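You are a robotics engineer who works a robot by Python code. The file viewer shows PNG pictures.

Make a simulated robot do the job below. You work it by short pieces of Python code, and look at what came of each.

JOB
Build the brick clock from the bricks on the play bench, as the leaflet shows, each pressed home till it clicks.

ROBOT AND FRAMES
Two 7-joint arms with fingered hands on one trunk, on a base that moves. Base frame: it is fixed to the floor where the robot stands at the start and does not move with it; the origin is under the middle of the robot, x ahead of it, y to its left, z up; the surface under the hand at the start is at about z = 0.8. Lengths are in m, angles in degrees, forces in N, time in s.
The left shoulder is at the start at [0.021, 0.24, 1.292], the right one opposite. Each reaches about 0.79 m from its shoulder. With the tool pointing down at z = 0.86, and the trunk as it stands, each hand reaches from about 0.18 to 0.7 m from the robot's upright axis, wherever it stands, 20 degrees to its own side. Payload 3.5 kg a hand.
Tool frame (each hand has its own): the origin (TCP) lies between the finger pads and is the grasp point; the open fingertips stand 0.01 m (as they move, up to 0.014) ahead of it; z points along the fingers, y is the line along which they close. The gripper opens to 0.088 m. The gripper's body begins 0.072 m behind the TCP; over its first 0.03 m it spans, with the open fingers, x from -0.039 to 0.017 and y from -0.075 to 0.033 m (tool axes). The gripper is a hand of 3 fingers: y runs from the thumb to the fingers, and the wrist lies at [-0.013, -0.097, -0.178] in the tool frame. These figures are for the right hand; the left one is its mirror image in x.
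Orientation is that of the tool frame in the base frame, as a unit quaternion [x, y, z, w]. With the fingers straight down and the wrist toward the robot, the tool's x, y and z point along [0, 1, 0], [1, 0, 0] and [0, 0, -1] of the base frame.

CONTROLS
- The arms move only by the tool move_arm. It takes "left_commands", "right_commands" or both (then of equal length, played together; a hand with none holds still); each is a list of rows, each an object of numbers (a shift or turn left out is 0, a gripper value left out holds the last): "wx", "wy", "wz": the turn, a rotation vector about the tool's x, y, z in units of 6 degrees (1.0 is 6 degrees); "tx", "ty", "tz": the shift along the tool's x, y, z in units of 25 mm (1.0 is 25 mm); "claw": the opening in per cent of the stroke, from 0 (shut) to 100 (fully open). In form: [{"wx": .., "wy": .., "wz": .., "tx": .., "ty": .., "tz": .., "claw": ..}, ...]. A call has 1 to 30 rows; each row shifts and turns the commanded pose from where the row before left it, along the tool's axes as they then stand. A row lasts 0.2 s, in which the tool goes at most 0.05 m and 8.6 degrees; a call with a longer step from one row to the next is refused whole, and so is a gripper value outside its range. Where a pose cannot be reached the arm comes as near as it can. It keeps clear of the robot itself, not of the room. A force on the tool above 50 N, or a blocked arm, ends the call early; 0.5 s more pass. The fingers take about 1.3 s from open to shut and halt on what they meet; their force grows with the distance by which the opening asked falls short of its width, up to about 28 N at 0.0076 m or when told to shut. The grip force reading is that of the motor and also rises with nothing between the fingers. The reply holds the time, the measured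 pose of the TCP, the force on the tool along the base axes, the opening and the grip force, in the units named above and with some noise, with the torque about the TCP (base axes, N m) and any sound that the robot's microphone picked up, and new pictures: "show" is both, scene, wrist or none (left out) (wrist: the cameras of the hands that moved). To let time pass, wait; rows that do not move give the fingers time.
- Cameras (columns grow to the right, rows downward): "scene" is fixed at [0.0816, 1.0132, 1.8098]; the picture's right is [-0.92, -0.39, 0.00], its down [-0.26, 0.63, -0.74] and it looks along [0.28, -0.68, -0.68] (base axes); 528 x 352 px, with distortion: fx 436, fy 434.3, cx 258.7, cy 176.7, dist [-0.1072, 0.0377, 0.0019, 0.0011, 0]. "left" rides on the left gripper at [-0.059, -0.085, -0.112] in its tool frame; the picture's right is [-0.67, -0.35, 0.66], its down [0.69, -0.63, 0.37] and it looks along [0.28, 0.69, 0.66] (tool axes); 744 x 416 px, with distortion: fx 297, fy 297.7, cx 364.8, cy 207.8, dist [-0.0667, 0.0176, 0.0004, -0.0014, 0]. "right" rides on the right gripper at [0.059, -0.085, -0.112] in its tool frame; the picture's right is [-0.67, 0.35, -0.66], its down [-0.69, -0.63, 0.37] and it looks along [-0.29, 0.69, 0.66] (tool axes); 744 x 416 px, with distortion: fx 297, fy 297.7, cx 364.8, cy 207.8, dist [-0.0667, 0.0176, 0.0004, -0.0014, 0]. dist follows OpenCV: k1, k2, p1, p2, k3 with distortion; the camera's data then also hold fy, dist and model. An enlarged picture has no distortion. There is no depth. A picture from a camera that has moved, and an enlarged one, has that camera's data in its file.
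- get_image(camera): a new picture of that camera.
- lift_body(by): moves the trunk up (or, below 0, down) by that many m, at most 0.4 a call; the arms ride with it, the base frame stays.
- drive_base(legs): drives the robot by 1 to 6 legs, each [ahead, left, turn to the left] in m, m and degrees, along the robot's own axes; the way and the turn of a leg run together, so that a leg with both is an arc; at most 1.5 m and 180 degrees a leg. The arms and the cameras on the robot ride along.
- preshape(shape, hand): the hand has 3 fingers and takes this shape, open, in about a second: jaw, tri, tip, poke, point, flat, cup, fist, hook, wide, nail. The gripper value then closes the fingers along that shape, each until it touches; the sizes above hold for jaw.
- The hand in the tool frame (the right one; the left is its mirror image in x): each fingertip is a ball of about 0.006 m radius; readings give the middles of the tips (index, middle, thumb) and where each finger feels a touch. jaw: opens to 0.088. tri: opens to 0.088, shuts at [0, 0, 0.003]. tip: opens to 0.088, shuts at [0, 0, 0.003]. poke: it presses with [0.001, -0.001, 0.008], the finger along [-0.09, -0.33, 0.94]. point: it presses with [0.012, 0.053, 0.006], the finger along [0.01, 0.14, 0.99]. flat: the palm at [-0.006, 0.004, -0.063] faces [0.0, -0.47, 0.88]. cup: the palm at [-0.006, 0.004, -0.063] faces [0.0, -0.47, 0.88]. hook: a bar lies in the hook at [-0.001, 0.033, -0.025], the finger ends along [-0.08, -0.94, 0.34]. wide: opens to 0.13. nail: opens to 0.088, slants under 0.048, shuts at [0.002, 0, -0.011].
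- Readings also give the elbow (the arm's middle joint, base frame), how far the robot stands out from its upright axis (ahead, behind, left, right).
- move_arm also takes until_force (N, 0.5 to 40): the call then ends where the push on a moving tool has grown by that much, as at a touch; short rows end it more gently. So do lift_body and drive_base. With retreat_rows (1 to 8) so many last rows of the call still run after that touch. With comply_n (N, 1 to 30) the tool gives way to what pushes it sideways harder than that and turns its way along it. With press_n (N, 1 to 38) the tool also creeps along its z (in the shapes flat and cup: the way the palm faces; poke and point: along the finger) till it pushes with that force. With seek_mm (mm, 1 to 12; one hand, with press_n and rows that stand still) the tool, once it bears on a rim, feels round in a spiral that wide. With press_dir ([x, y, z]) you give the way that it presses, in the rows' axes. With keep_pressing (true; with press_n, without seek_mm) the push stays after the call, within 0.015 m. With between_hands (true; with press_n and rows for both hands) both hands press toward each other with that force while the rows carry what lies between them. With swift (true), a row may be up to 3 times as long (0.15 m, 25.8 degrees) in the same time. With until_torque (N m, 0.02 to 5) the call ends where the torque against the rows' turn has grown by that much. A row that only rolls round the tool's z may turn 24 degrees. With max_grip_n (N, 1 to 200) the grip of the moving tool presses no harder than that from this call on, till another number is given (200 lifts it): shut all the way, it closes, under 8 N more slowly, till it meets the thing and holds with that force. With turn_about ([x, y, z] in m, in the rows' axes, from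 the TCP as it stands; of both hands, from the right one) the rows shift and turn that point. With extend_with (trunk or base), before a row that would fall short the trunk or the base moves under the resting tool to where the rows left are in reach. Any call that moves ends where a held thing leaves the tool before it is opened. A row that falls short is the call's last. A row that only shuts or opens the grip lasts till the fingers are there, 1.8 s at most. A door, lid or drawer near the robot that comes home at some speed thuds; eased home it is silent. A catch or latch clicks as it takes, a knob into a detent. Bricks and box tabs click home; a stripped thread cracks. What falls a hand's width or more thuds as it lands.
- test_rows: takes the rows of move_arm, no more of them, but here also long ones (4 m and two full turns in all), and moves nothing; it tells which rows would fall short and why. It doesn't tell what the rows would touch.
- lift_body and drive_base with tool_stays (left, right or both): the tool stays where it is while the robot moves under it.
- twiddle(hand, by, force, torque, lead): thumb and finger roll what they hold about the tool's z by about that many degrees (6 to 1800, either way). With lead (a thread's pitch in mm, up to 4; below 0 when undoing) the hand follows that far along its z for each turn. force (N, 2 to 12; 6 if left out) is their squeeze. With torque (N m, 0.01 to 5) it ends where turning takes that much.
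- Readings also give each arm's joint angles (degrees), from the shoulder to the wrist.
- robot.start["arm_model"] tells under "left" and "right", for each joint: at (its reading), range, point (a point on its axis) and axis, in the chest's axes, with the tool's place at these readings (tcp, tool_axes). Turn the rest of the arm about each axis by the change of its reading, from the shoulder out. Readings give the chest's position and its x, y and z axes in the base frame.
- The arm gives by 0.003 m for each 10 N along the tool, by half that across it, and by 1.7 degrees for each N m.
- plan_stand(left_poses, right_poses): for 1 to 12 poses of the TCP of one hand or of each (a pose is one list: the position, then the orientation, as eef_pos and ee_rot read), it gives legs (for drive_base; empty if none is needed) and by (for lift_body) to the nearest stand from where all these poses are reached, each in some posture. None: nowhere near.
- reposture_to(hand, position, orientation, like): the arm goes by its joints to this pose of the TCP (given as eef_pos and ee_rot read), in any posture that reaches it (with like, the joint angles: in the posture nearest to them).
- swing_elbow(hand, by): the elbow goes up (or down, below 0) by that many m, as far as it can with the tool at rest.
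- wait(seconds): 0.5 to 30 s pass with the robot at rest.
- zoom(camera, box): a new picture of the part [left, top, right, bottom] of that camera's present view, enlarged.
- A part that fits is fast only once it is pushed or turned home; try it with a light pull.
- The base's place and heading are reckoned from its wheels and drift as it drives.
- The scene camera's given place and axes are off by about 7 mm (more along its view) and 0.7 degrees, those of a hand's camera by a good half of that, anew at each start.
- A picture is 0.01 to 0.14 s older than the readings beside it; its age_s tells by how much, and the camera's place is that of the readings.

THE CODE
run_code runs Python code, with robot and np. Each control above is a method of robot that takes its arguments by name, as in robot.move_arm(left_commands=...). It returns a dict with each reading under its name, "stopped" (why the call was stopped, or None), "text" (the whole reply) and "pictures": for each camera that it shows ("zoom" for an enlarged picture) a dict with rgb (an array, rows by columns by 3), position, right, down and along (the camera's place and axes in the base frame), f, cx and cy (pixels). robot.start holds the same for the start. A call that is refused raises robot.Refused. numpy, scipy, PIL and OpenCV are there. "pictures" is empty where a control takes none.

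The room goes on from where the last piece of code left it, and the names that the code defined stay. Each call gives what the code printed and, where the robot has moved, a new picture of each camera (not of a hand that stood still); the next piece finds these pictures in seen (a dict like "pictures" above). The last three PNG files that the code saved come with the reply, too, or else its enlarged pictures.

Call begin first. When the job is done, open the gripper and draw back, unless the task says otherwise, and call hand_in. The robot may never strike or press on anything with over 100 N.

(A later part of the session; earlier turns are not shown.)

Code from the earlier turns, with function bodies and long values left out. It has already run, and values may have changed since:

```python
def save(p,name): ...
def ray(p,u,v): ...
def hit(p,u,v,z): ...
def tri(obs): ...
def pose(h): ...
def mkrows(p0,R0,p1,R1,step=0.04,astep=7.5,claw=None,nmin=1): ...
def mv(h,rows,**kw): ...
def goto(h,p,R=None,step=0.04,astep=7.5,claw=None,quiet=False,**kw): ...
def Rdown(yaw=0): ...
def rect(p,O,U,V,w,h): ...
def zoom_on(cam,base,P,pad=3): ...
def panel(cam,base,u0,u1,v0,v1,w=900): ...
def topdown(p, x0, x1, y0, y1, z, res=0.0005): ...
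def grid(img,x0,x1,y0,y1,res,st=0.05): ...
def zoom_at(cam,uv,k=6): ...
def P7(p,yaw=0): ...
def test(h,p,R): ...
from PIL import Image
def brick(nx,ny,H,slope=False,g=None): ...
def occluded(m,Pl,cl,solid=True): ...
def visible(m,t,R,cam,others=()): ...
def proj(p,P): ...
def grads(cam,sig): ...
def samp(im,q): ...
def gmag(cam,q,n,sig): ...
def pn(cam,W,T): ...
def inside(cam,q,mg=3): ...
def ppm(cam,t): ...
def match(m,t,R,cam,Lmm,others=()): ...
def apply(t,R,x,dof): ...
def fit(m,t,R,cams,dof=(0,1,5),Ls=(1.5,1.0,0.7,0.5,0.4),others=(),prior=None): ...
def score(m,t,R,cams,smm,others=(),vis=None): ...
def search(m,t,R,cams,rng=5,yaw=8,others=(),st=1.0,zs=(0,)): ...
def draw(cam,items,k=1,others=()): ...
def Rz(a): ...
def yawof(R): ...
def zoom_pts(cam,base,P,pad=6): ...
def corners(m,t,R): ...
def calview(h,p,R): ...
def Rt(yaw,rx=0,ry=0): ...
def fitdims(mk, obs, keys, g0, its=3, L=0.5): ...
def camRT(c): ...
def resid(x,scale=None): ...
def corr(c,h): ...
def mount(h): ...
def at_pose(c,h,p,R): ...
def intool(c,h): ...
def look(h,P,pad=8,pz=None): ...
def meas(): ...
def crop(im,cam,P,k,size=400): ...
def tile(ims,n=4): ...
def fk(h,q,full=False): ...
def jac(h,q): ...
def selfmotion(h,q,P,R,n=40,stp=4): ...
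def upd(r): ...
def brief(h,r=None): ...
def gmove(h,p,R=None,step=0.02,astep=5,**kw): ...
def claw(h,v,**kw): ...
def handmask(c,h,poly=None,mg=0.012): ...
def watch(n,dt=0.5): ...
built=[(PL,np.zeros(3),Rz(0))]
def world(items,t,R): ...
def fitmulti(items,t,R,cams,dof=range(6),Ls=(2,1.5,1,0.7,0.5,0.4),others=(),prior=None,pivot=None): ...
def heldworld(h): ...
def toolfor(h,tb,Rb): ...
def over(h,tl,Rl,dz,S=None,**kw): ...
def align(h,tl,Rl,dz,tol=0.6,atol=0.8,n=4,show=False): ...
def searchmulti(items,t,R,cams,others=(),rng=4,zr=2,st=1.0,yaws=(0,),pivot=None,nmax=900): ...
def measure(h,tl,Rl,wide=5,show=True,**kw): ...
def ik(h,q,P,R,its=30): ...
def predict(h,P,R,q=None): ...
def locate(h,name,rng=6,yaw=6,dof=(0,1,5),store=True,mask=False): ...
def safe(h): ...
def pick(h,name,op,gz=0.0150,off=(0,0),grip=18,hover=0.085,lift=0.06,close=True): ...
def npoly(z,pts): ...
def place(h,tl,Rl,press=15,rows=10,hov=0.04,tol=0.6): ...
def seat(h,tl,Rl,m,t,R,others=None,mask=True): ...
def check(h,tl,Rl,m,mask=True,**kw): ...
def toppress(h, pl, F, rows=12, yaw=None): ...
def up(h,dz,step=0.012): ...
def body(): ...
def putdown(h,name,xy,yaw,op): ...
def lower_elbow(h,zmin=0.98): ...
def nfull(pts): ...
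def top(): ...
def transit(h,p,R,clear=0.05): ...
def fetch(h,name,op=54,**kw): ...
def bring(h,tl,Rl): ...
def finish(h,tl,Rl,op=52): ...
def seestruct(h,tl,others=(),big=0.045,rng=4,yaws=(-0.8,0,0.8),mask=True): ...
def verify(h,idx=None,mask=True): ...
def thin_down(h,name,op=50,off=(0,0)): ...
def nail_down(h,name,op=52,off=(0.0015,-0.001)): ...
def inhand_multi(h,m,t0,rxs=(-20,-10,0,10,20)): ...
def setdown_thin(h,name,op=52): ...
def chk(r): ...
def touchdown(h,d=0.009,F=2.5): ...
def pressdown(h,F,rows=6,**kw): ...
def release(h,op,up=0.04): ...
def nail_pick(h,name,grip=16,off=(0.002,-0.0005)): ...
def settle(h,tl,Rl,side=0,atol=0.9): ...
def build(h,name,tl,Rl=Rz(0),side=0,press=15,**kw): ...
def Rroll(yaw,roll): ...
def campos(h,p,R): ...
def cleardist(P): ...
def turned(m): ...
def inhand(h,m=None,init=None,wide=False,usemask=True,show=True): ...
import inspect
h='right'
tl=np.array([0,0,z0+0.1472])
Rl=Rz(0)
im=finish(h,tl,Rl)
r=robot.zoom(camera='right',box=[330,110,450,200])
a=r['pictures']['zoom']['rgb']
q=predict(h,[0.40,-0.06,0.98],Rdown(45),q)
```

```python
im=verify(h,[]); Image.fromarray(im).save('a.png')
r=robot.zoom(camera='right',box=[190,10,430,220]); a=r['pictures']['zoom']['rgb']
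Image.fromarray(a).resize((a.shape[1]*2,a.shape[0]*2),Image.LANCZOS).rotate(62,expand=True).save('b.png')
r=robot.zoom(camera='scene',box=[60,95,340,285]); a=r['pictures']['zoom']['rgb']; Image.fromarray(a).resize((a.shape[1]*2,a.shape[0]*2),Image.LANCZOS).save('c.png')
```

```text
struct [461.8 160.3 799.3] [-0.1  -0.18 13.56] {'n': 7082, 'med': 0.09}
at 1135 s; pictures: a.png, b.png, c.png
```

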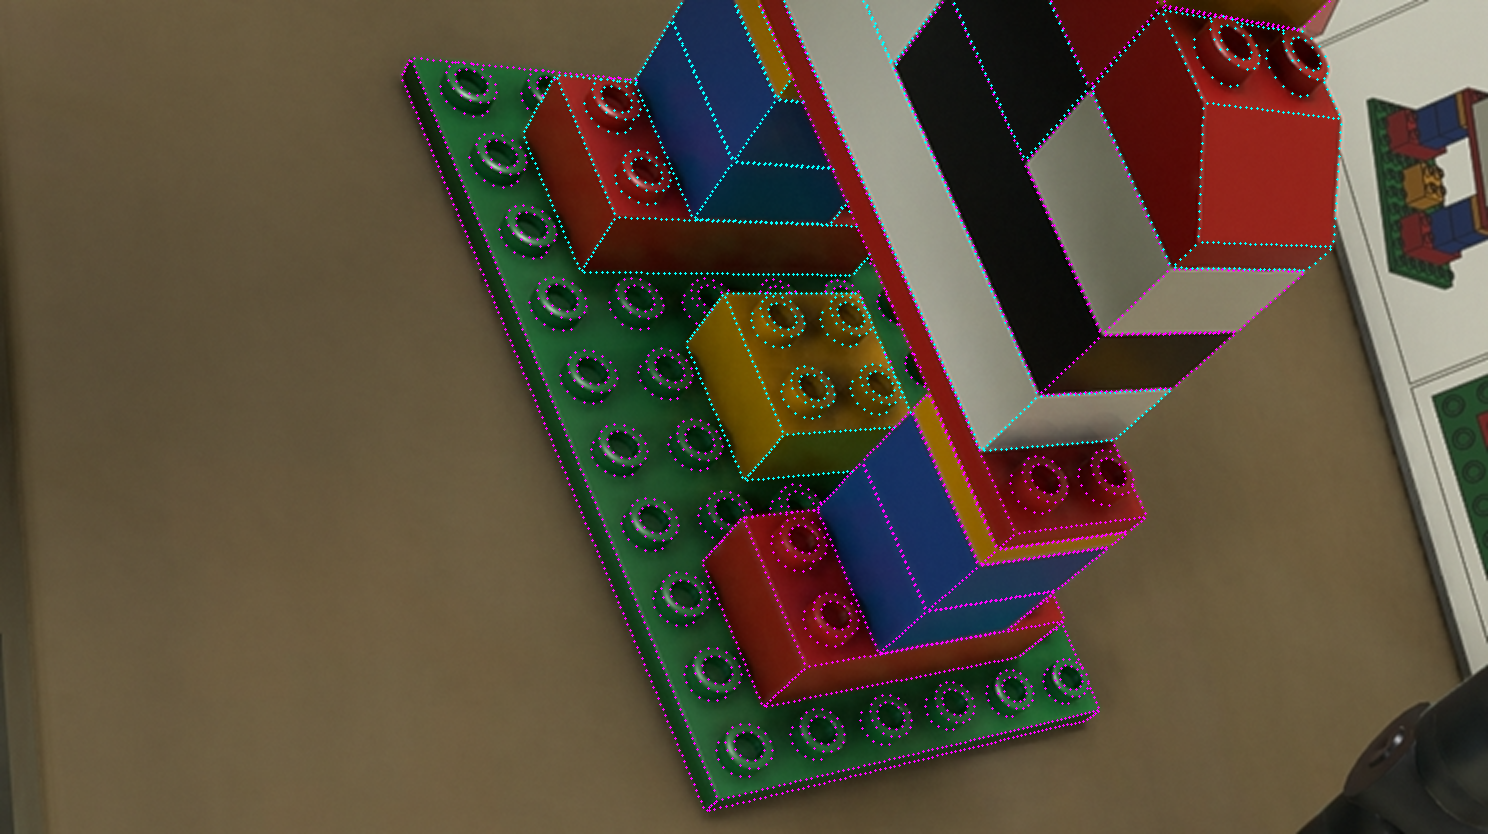

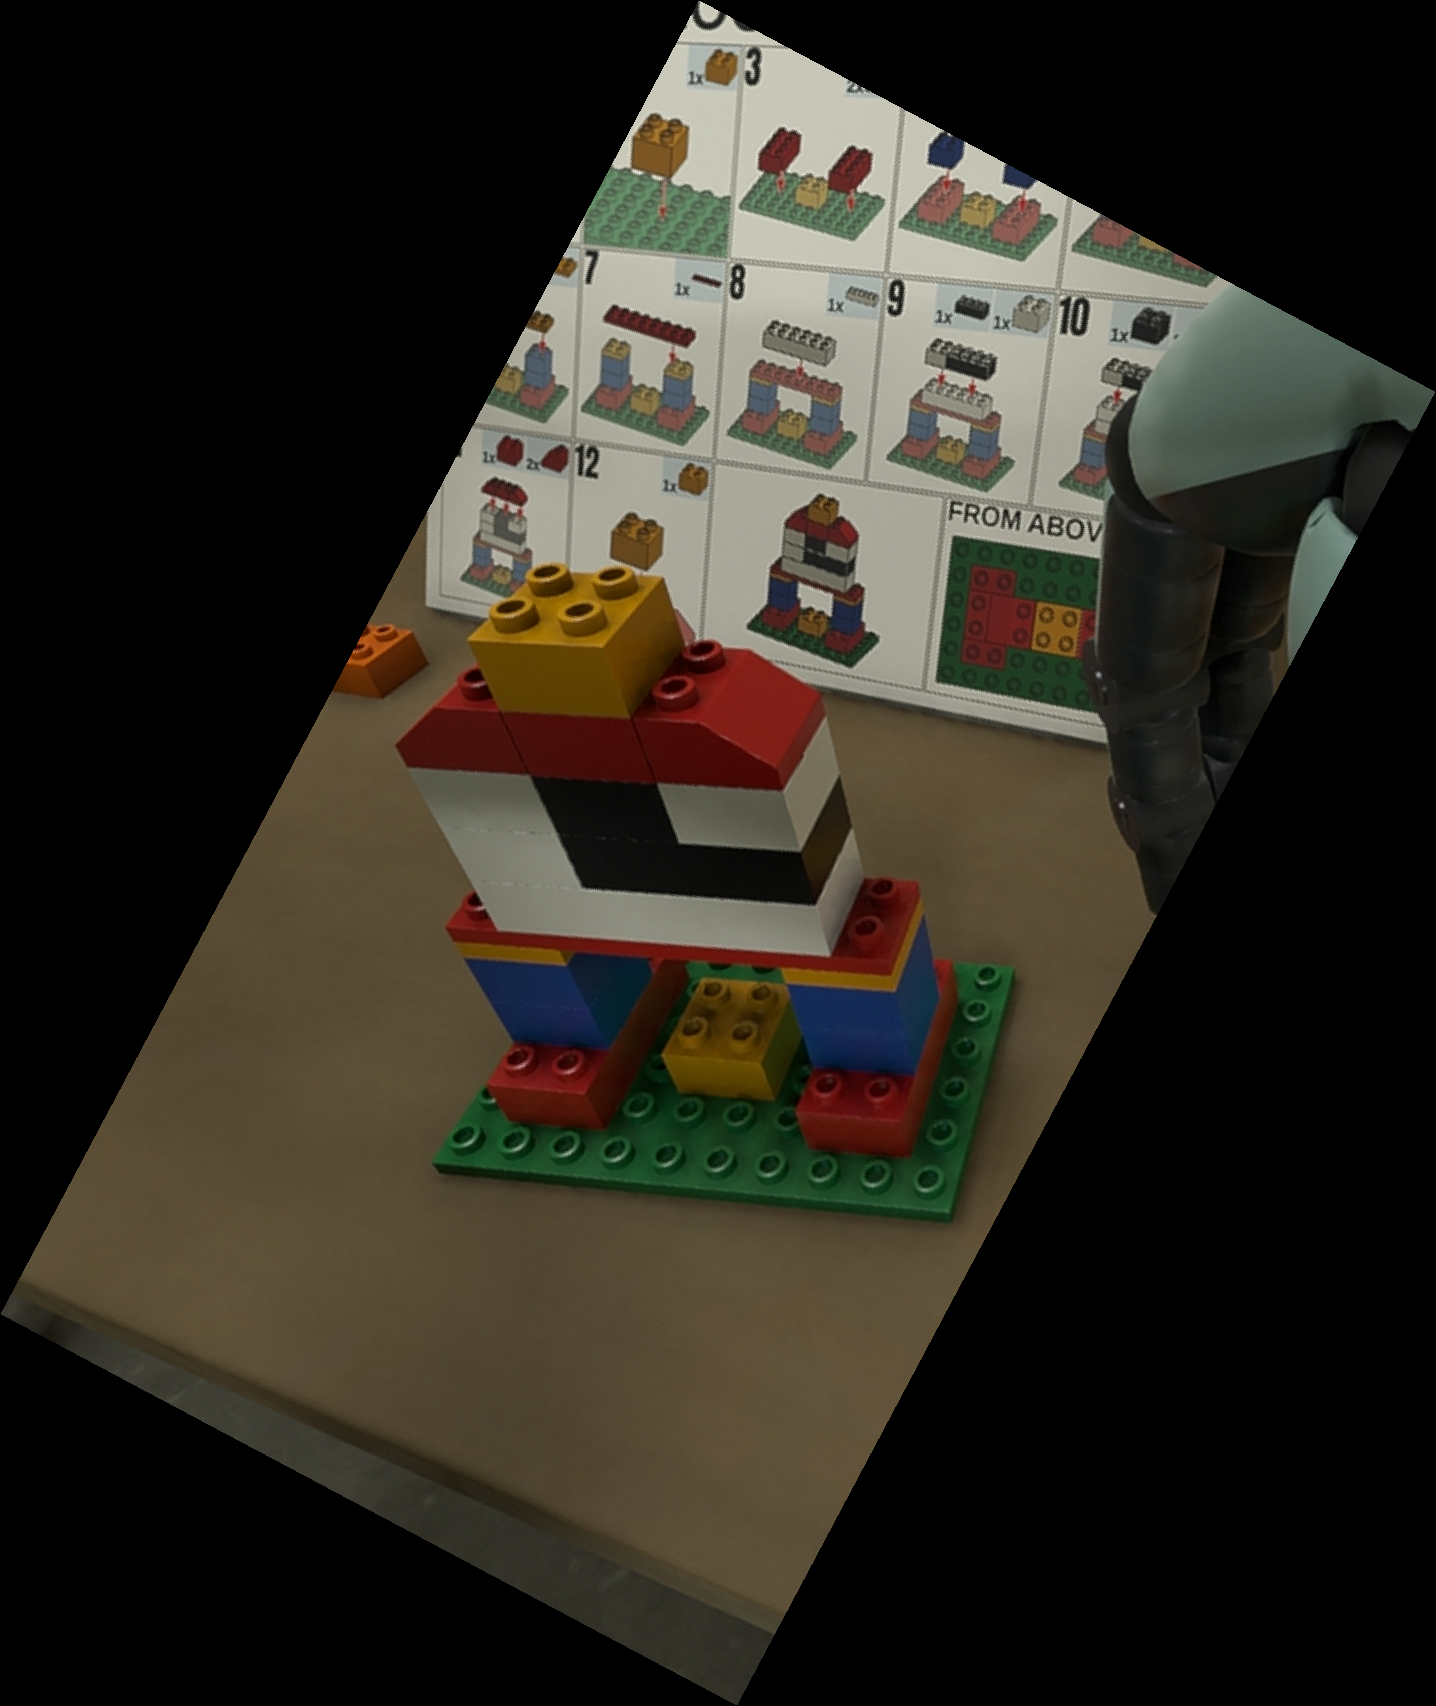

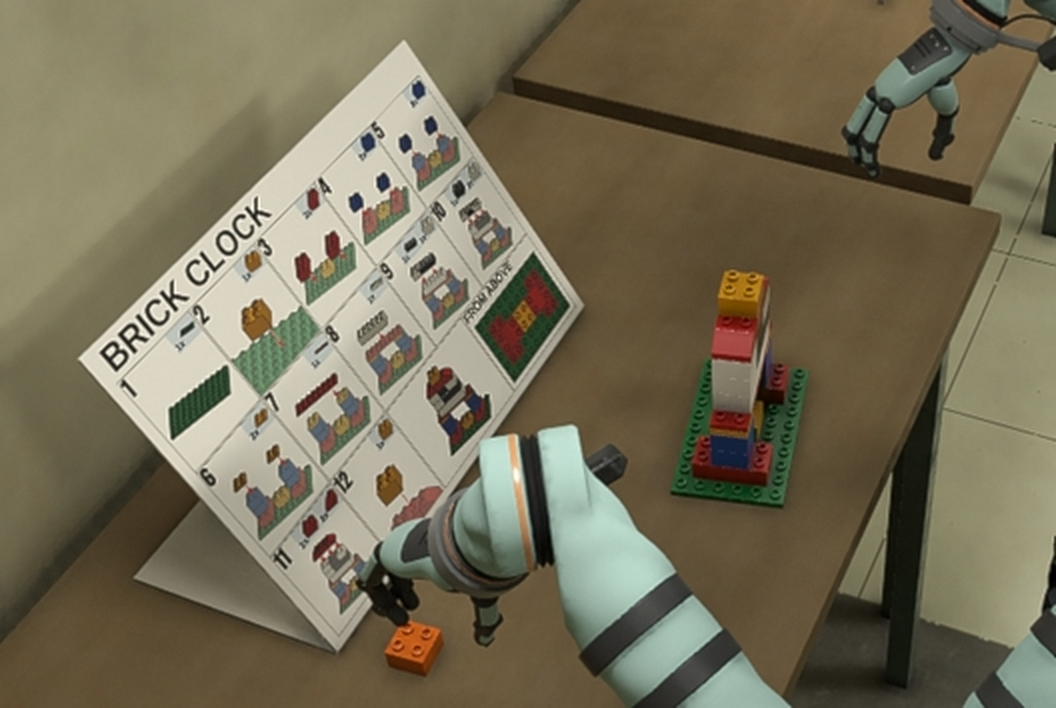

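```python
chk(gmove('right',[0.40,-0.10,1.03],Rdown(35),step=0.015)); claw('right',100); brief('right')
print(predict('left',[0.46,0.52,1.02],Rdown(0)))
chk(gmove('left',[0.46,0.52,1.02],Rdown(0),step=0.015)); claw('left',100); brief('left')
upd(robot.wait(seconds=2))
r=robot.zoom(camera='scene',box=[60,95,340,285]); a=r['pictures']['zoom']['rgb']; Image.fromarray(a).resize((a.shape[1]*2,a.shape[0]*2),Image.LANCZOS).save('c.png')
```

```text
right [ 399.4 -102.4 1031.1] rpy [-0.2  0.  35. ] F [0.5, 0.0, 0.3] open 0.045 grip 0.0 q [24, 50, 4, 133, 106, -118, 50] smin 0.084 t 1137.1 
right [ 399.6 -102.2 1031.5] rpy [-0.1  0.2 35. ] F [0.5, -0.6, -0.4] open 0.0866 grip 0.0 q [24, 50, 4, 133, 106, -118, 50] smin 0.084 t 1138.0 
predict [  21.   59.    5.  118.   87. -108.   61.] smin 0.082 err 0.0000
[  20.7688   58.5545    5.2228  118.4479   87.0242 -108.2604   61.1951]
left [ 459.4  519.8 1020.4] rpy [-0.1  0.1  0.2] F [-0.5, 0.5, -0.2] open 0.0453 grip 0.0 q [20, 60, 5, 119, 87, -107, 62] smin 0.081 t 1139.7 
left [ 459.6  519.9 1020.2] rpy [-0.1  0.1  0.2] F [-0.5, -0.3, 0.7] open 0.082 grip 0.1 q [20, 60, 5, 119, 87, -107, 62] smin 0.081 t 1144.8
at 1147 s; pictures: scene, right, left, c.png
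```

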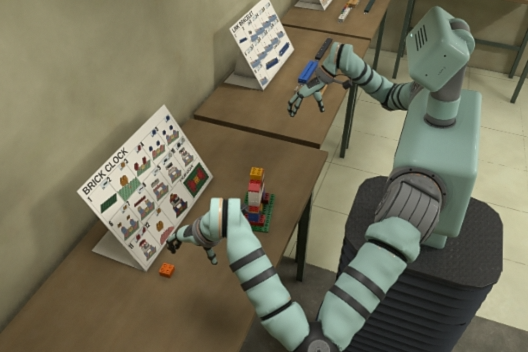

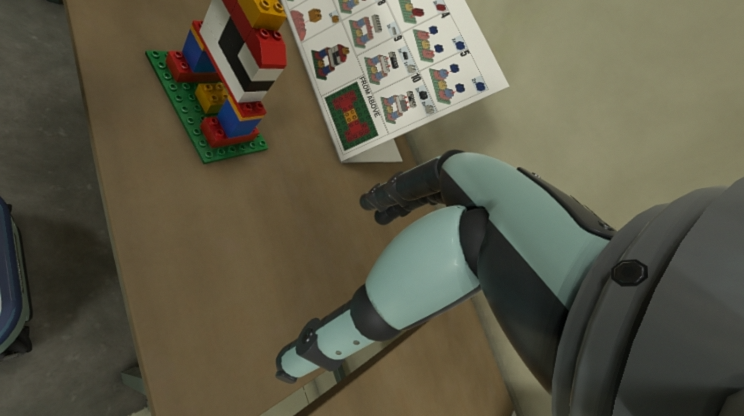

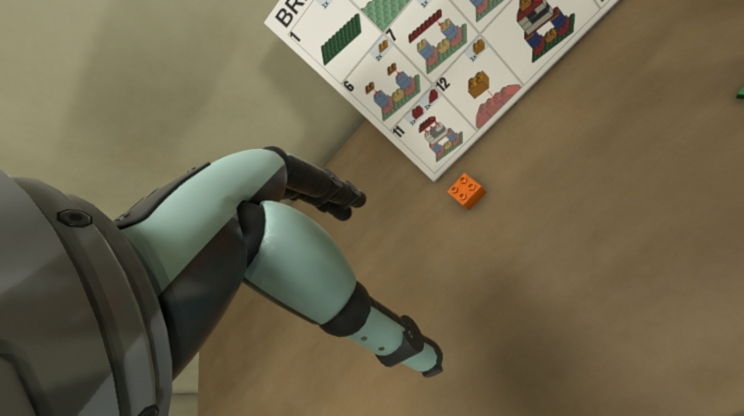

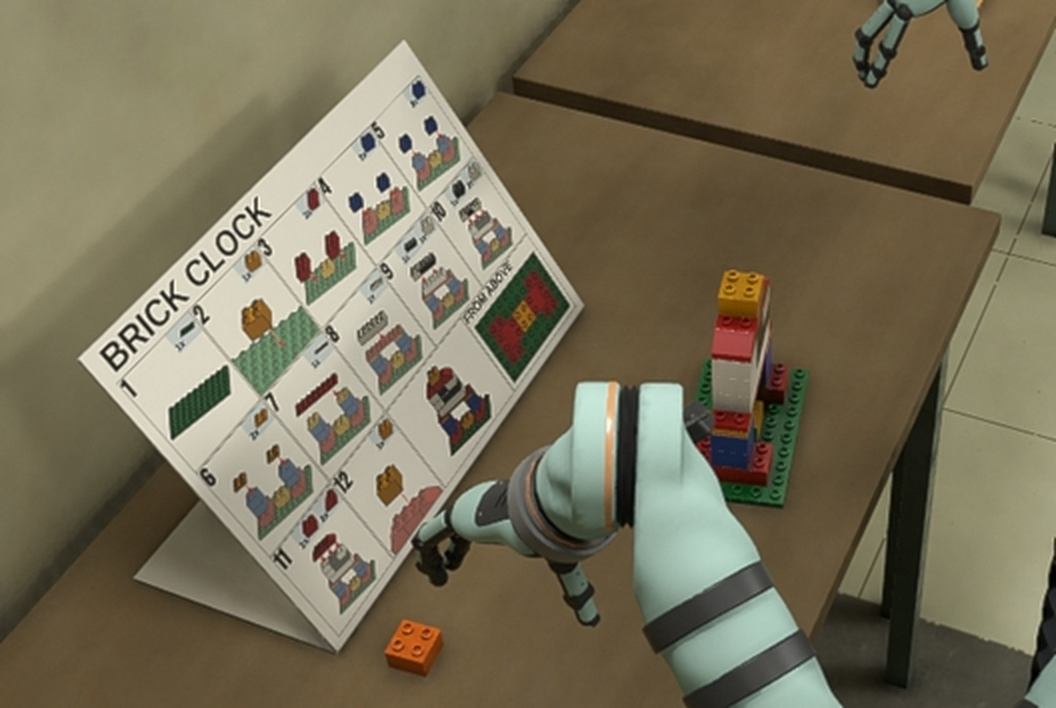

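Request:
hand_in()

```text
Handed in.
```

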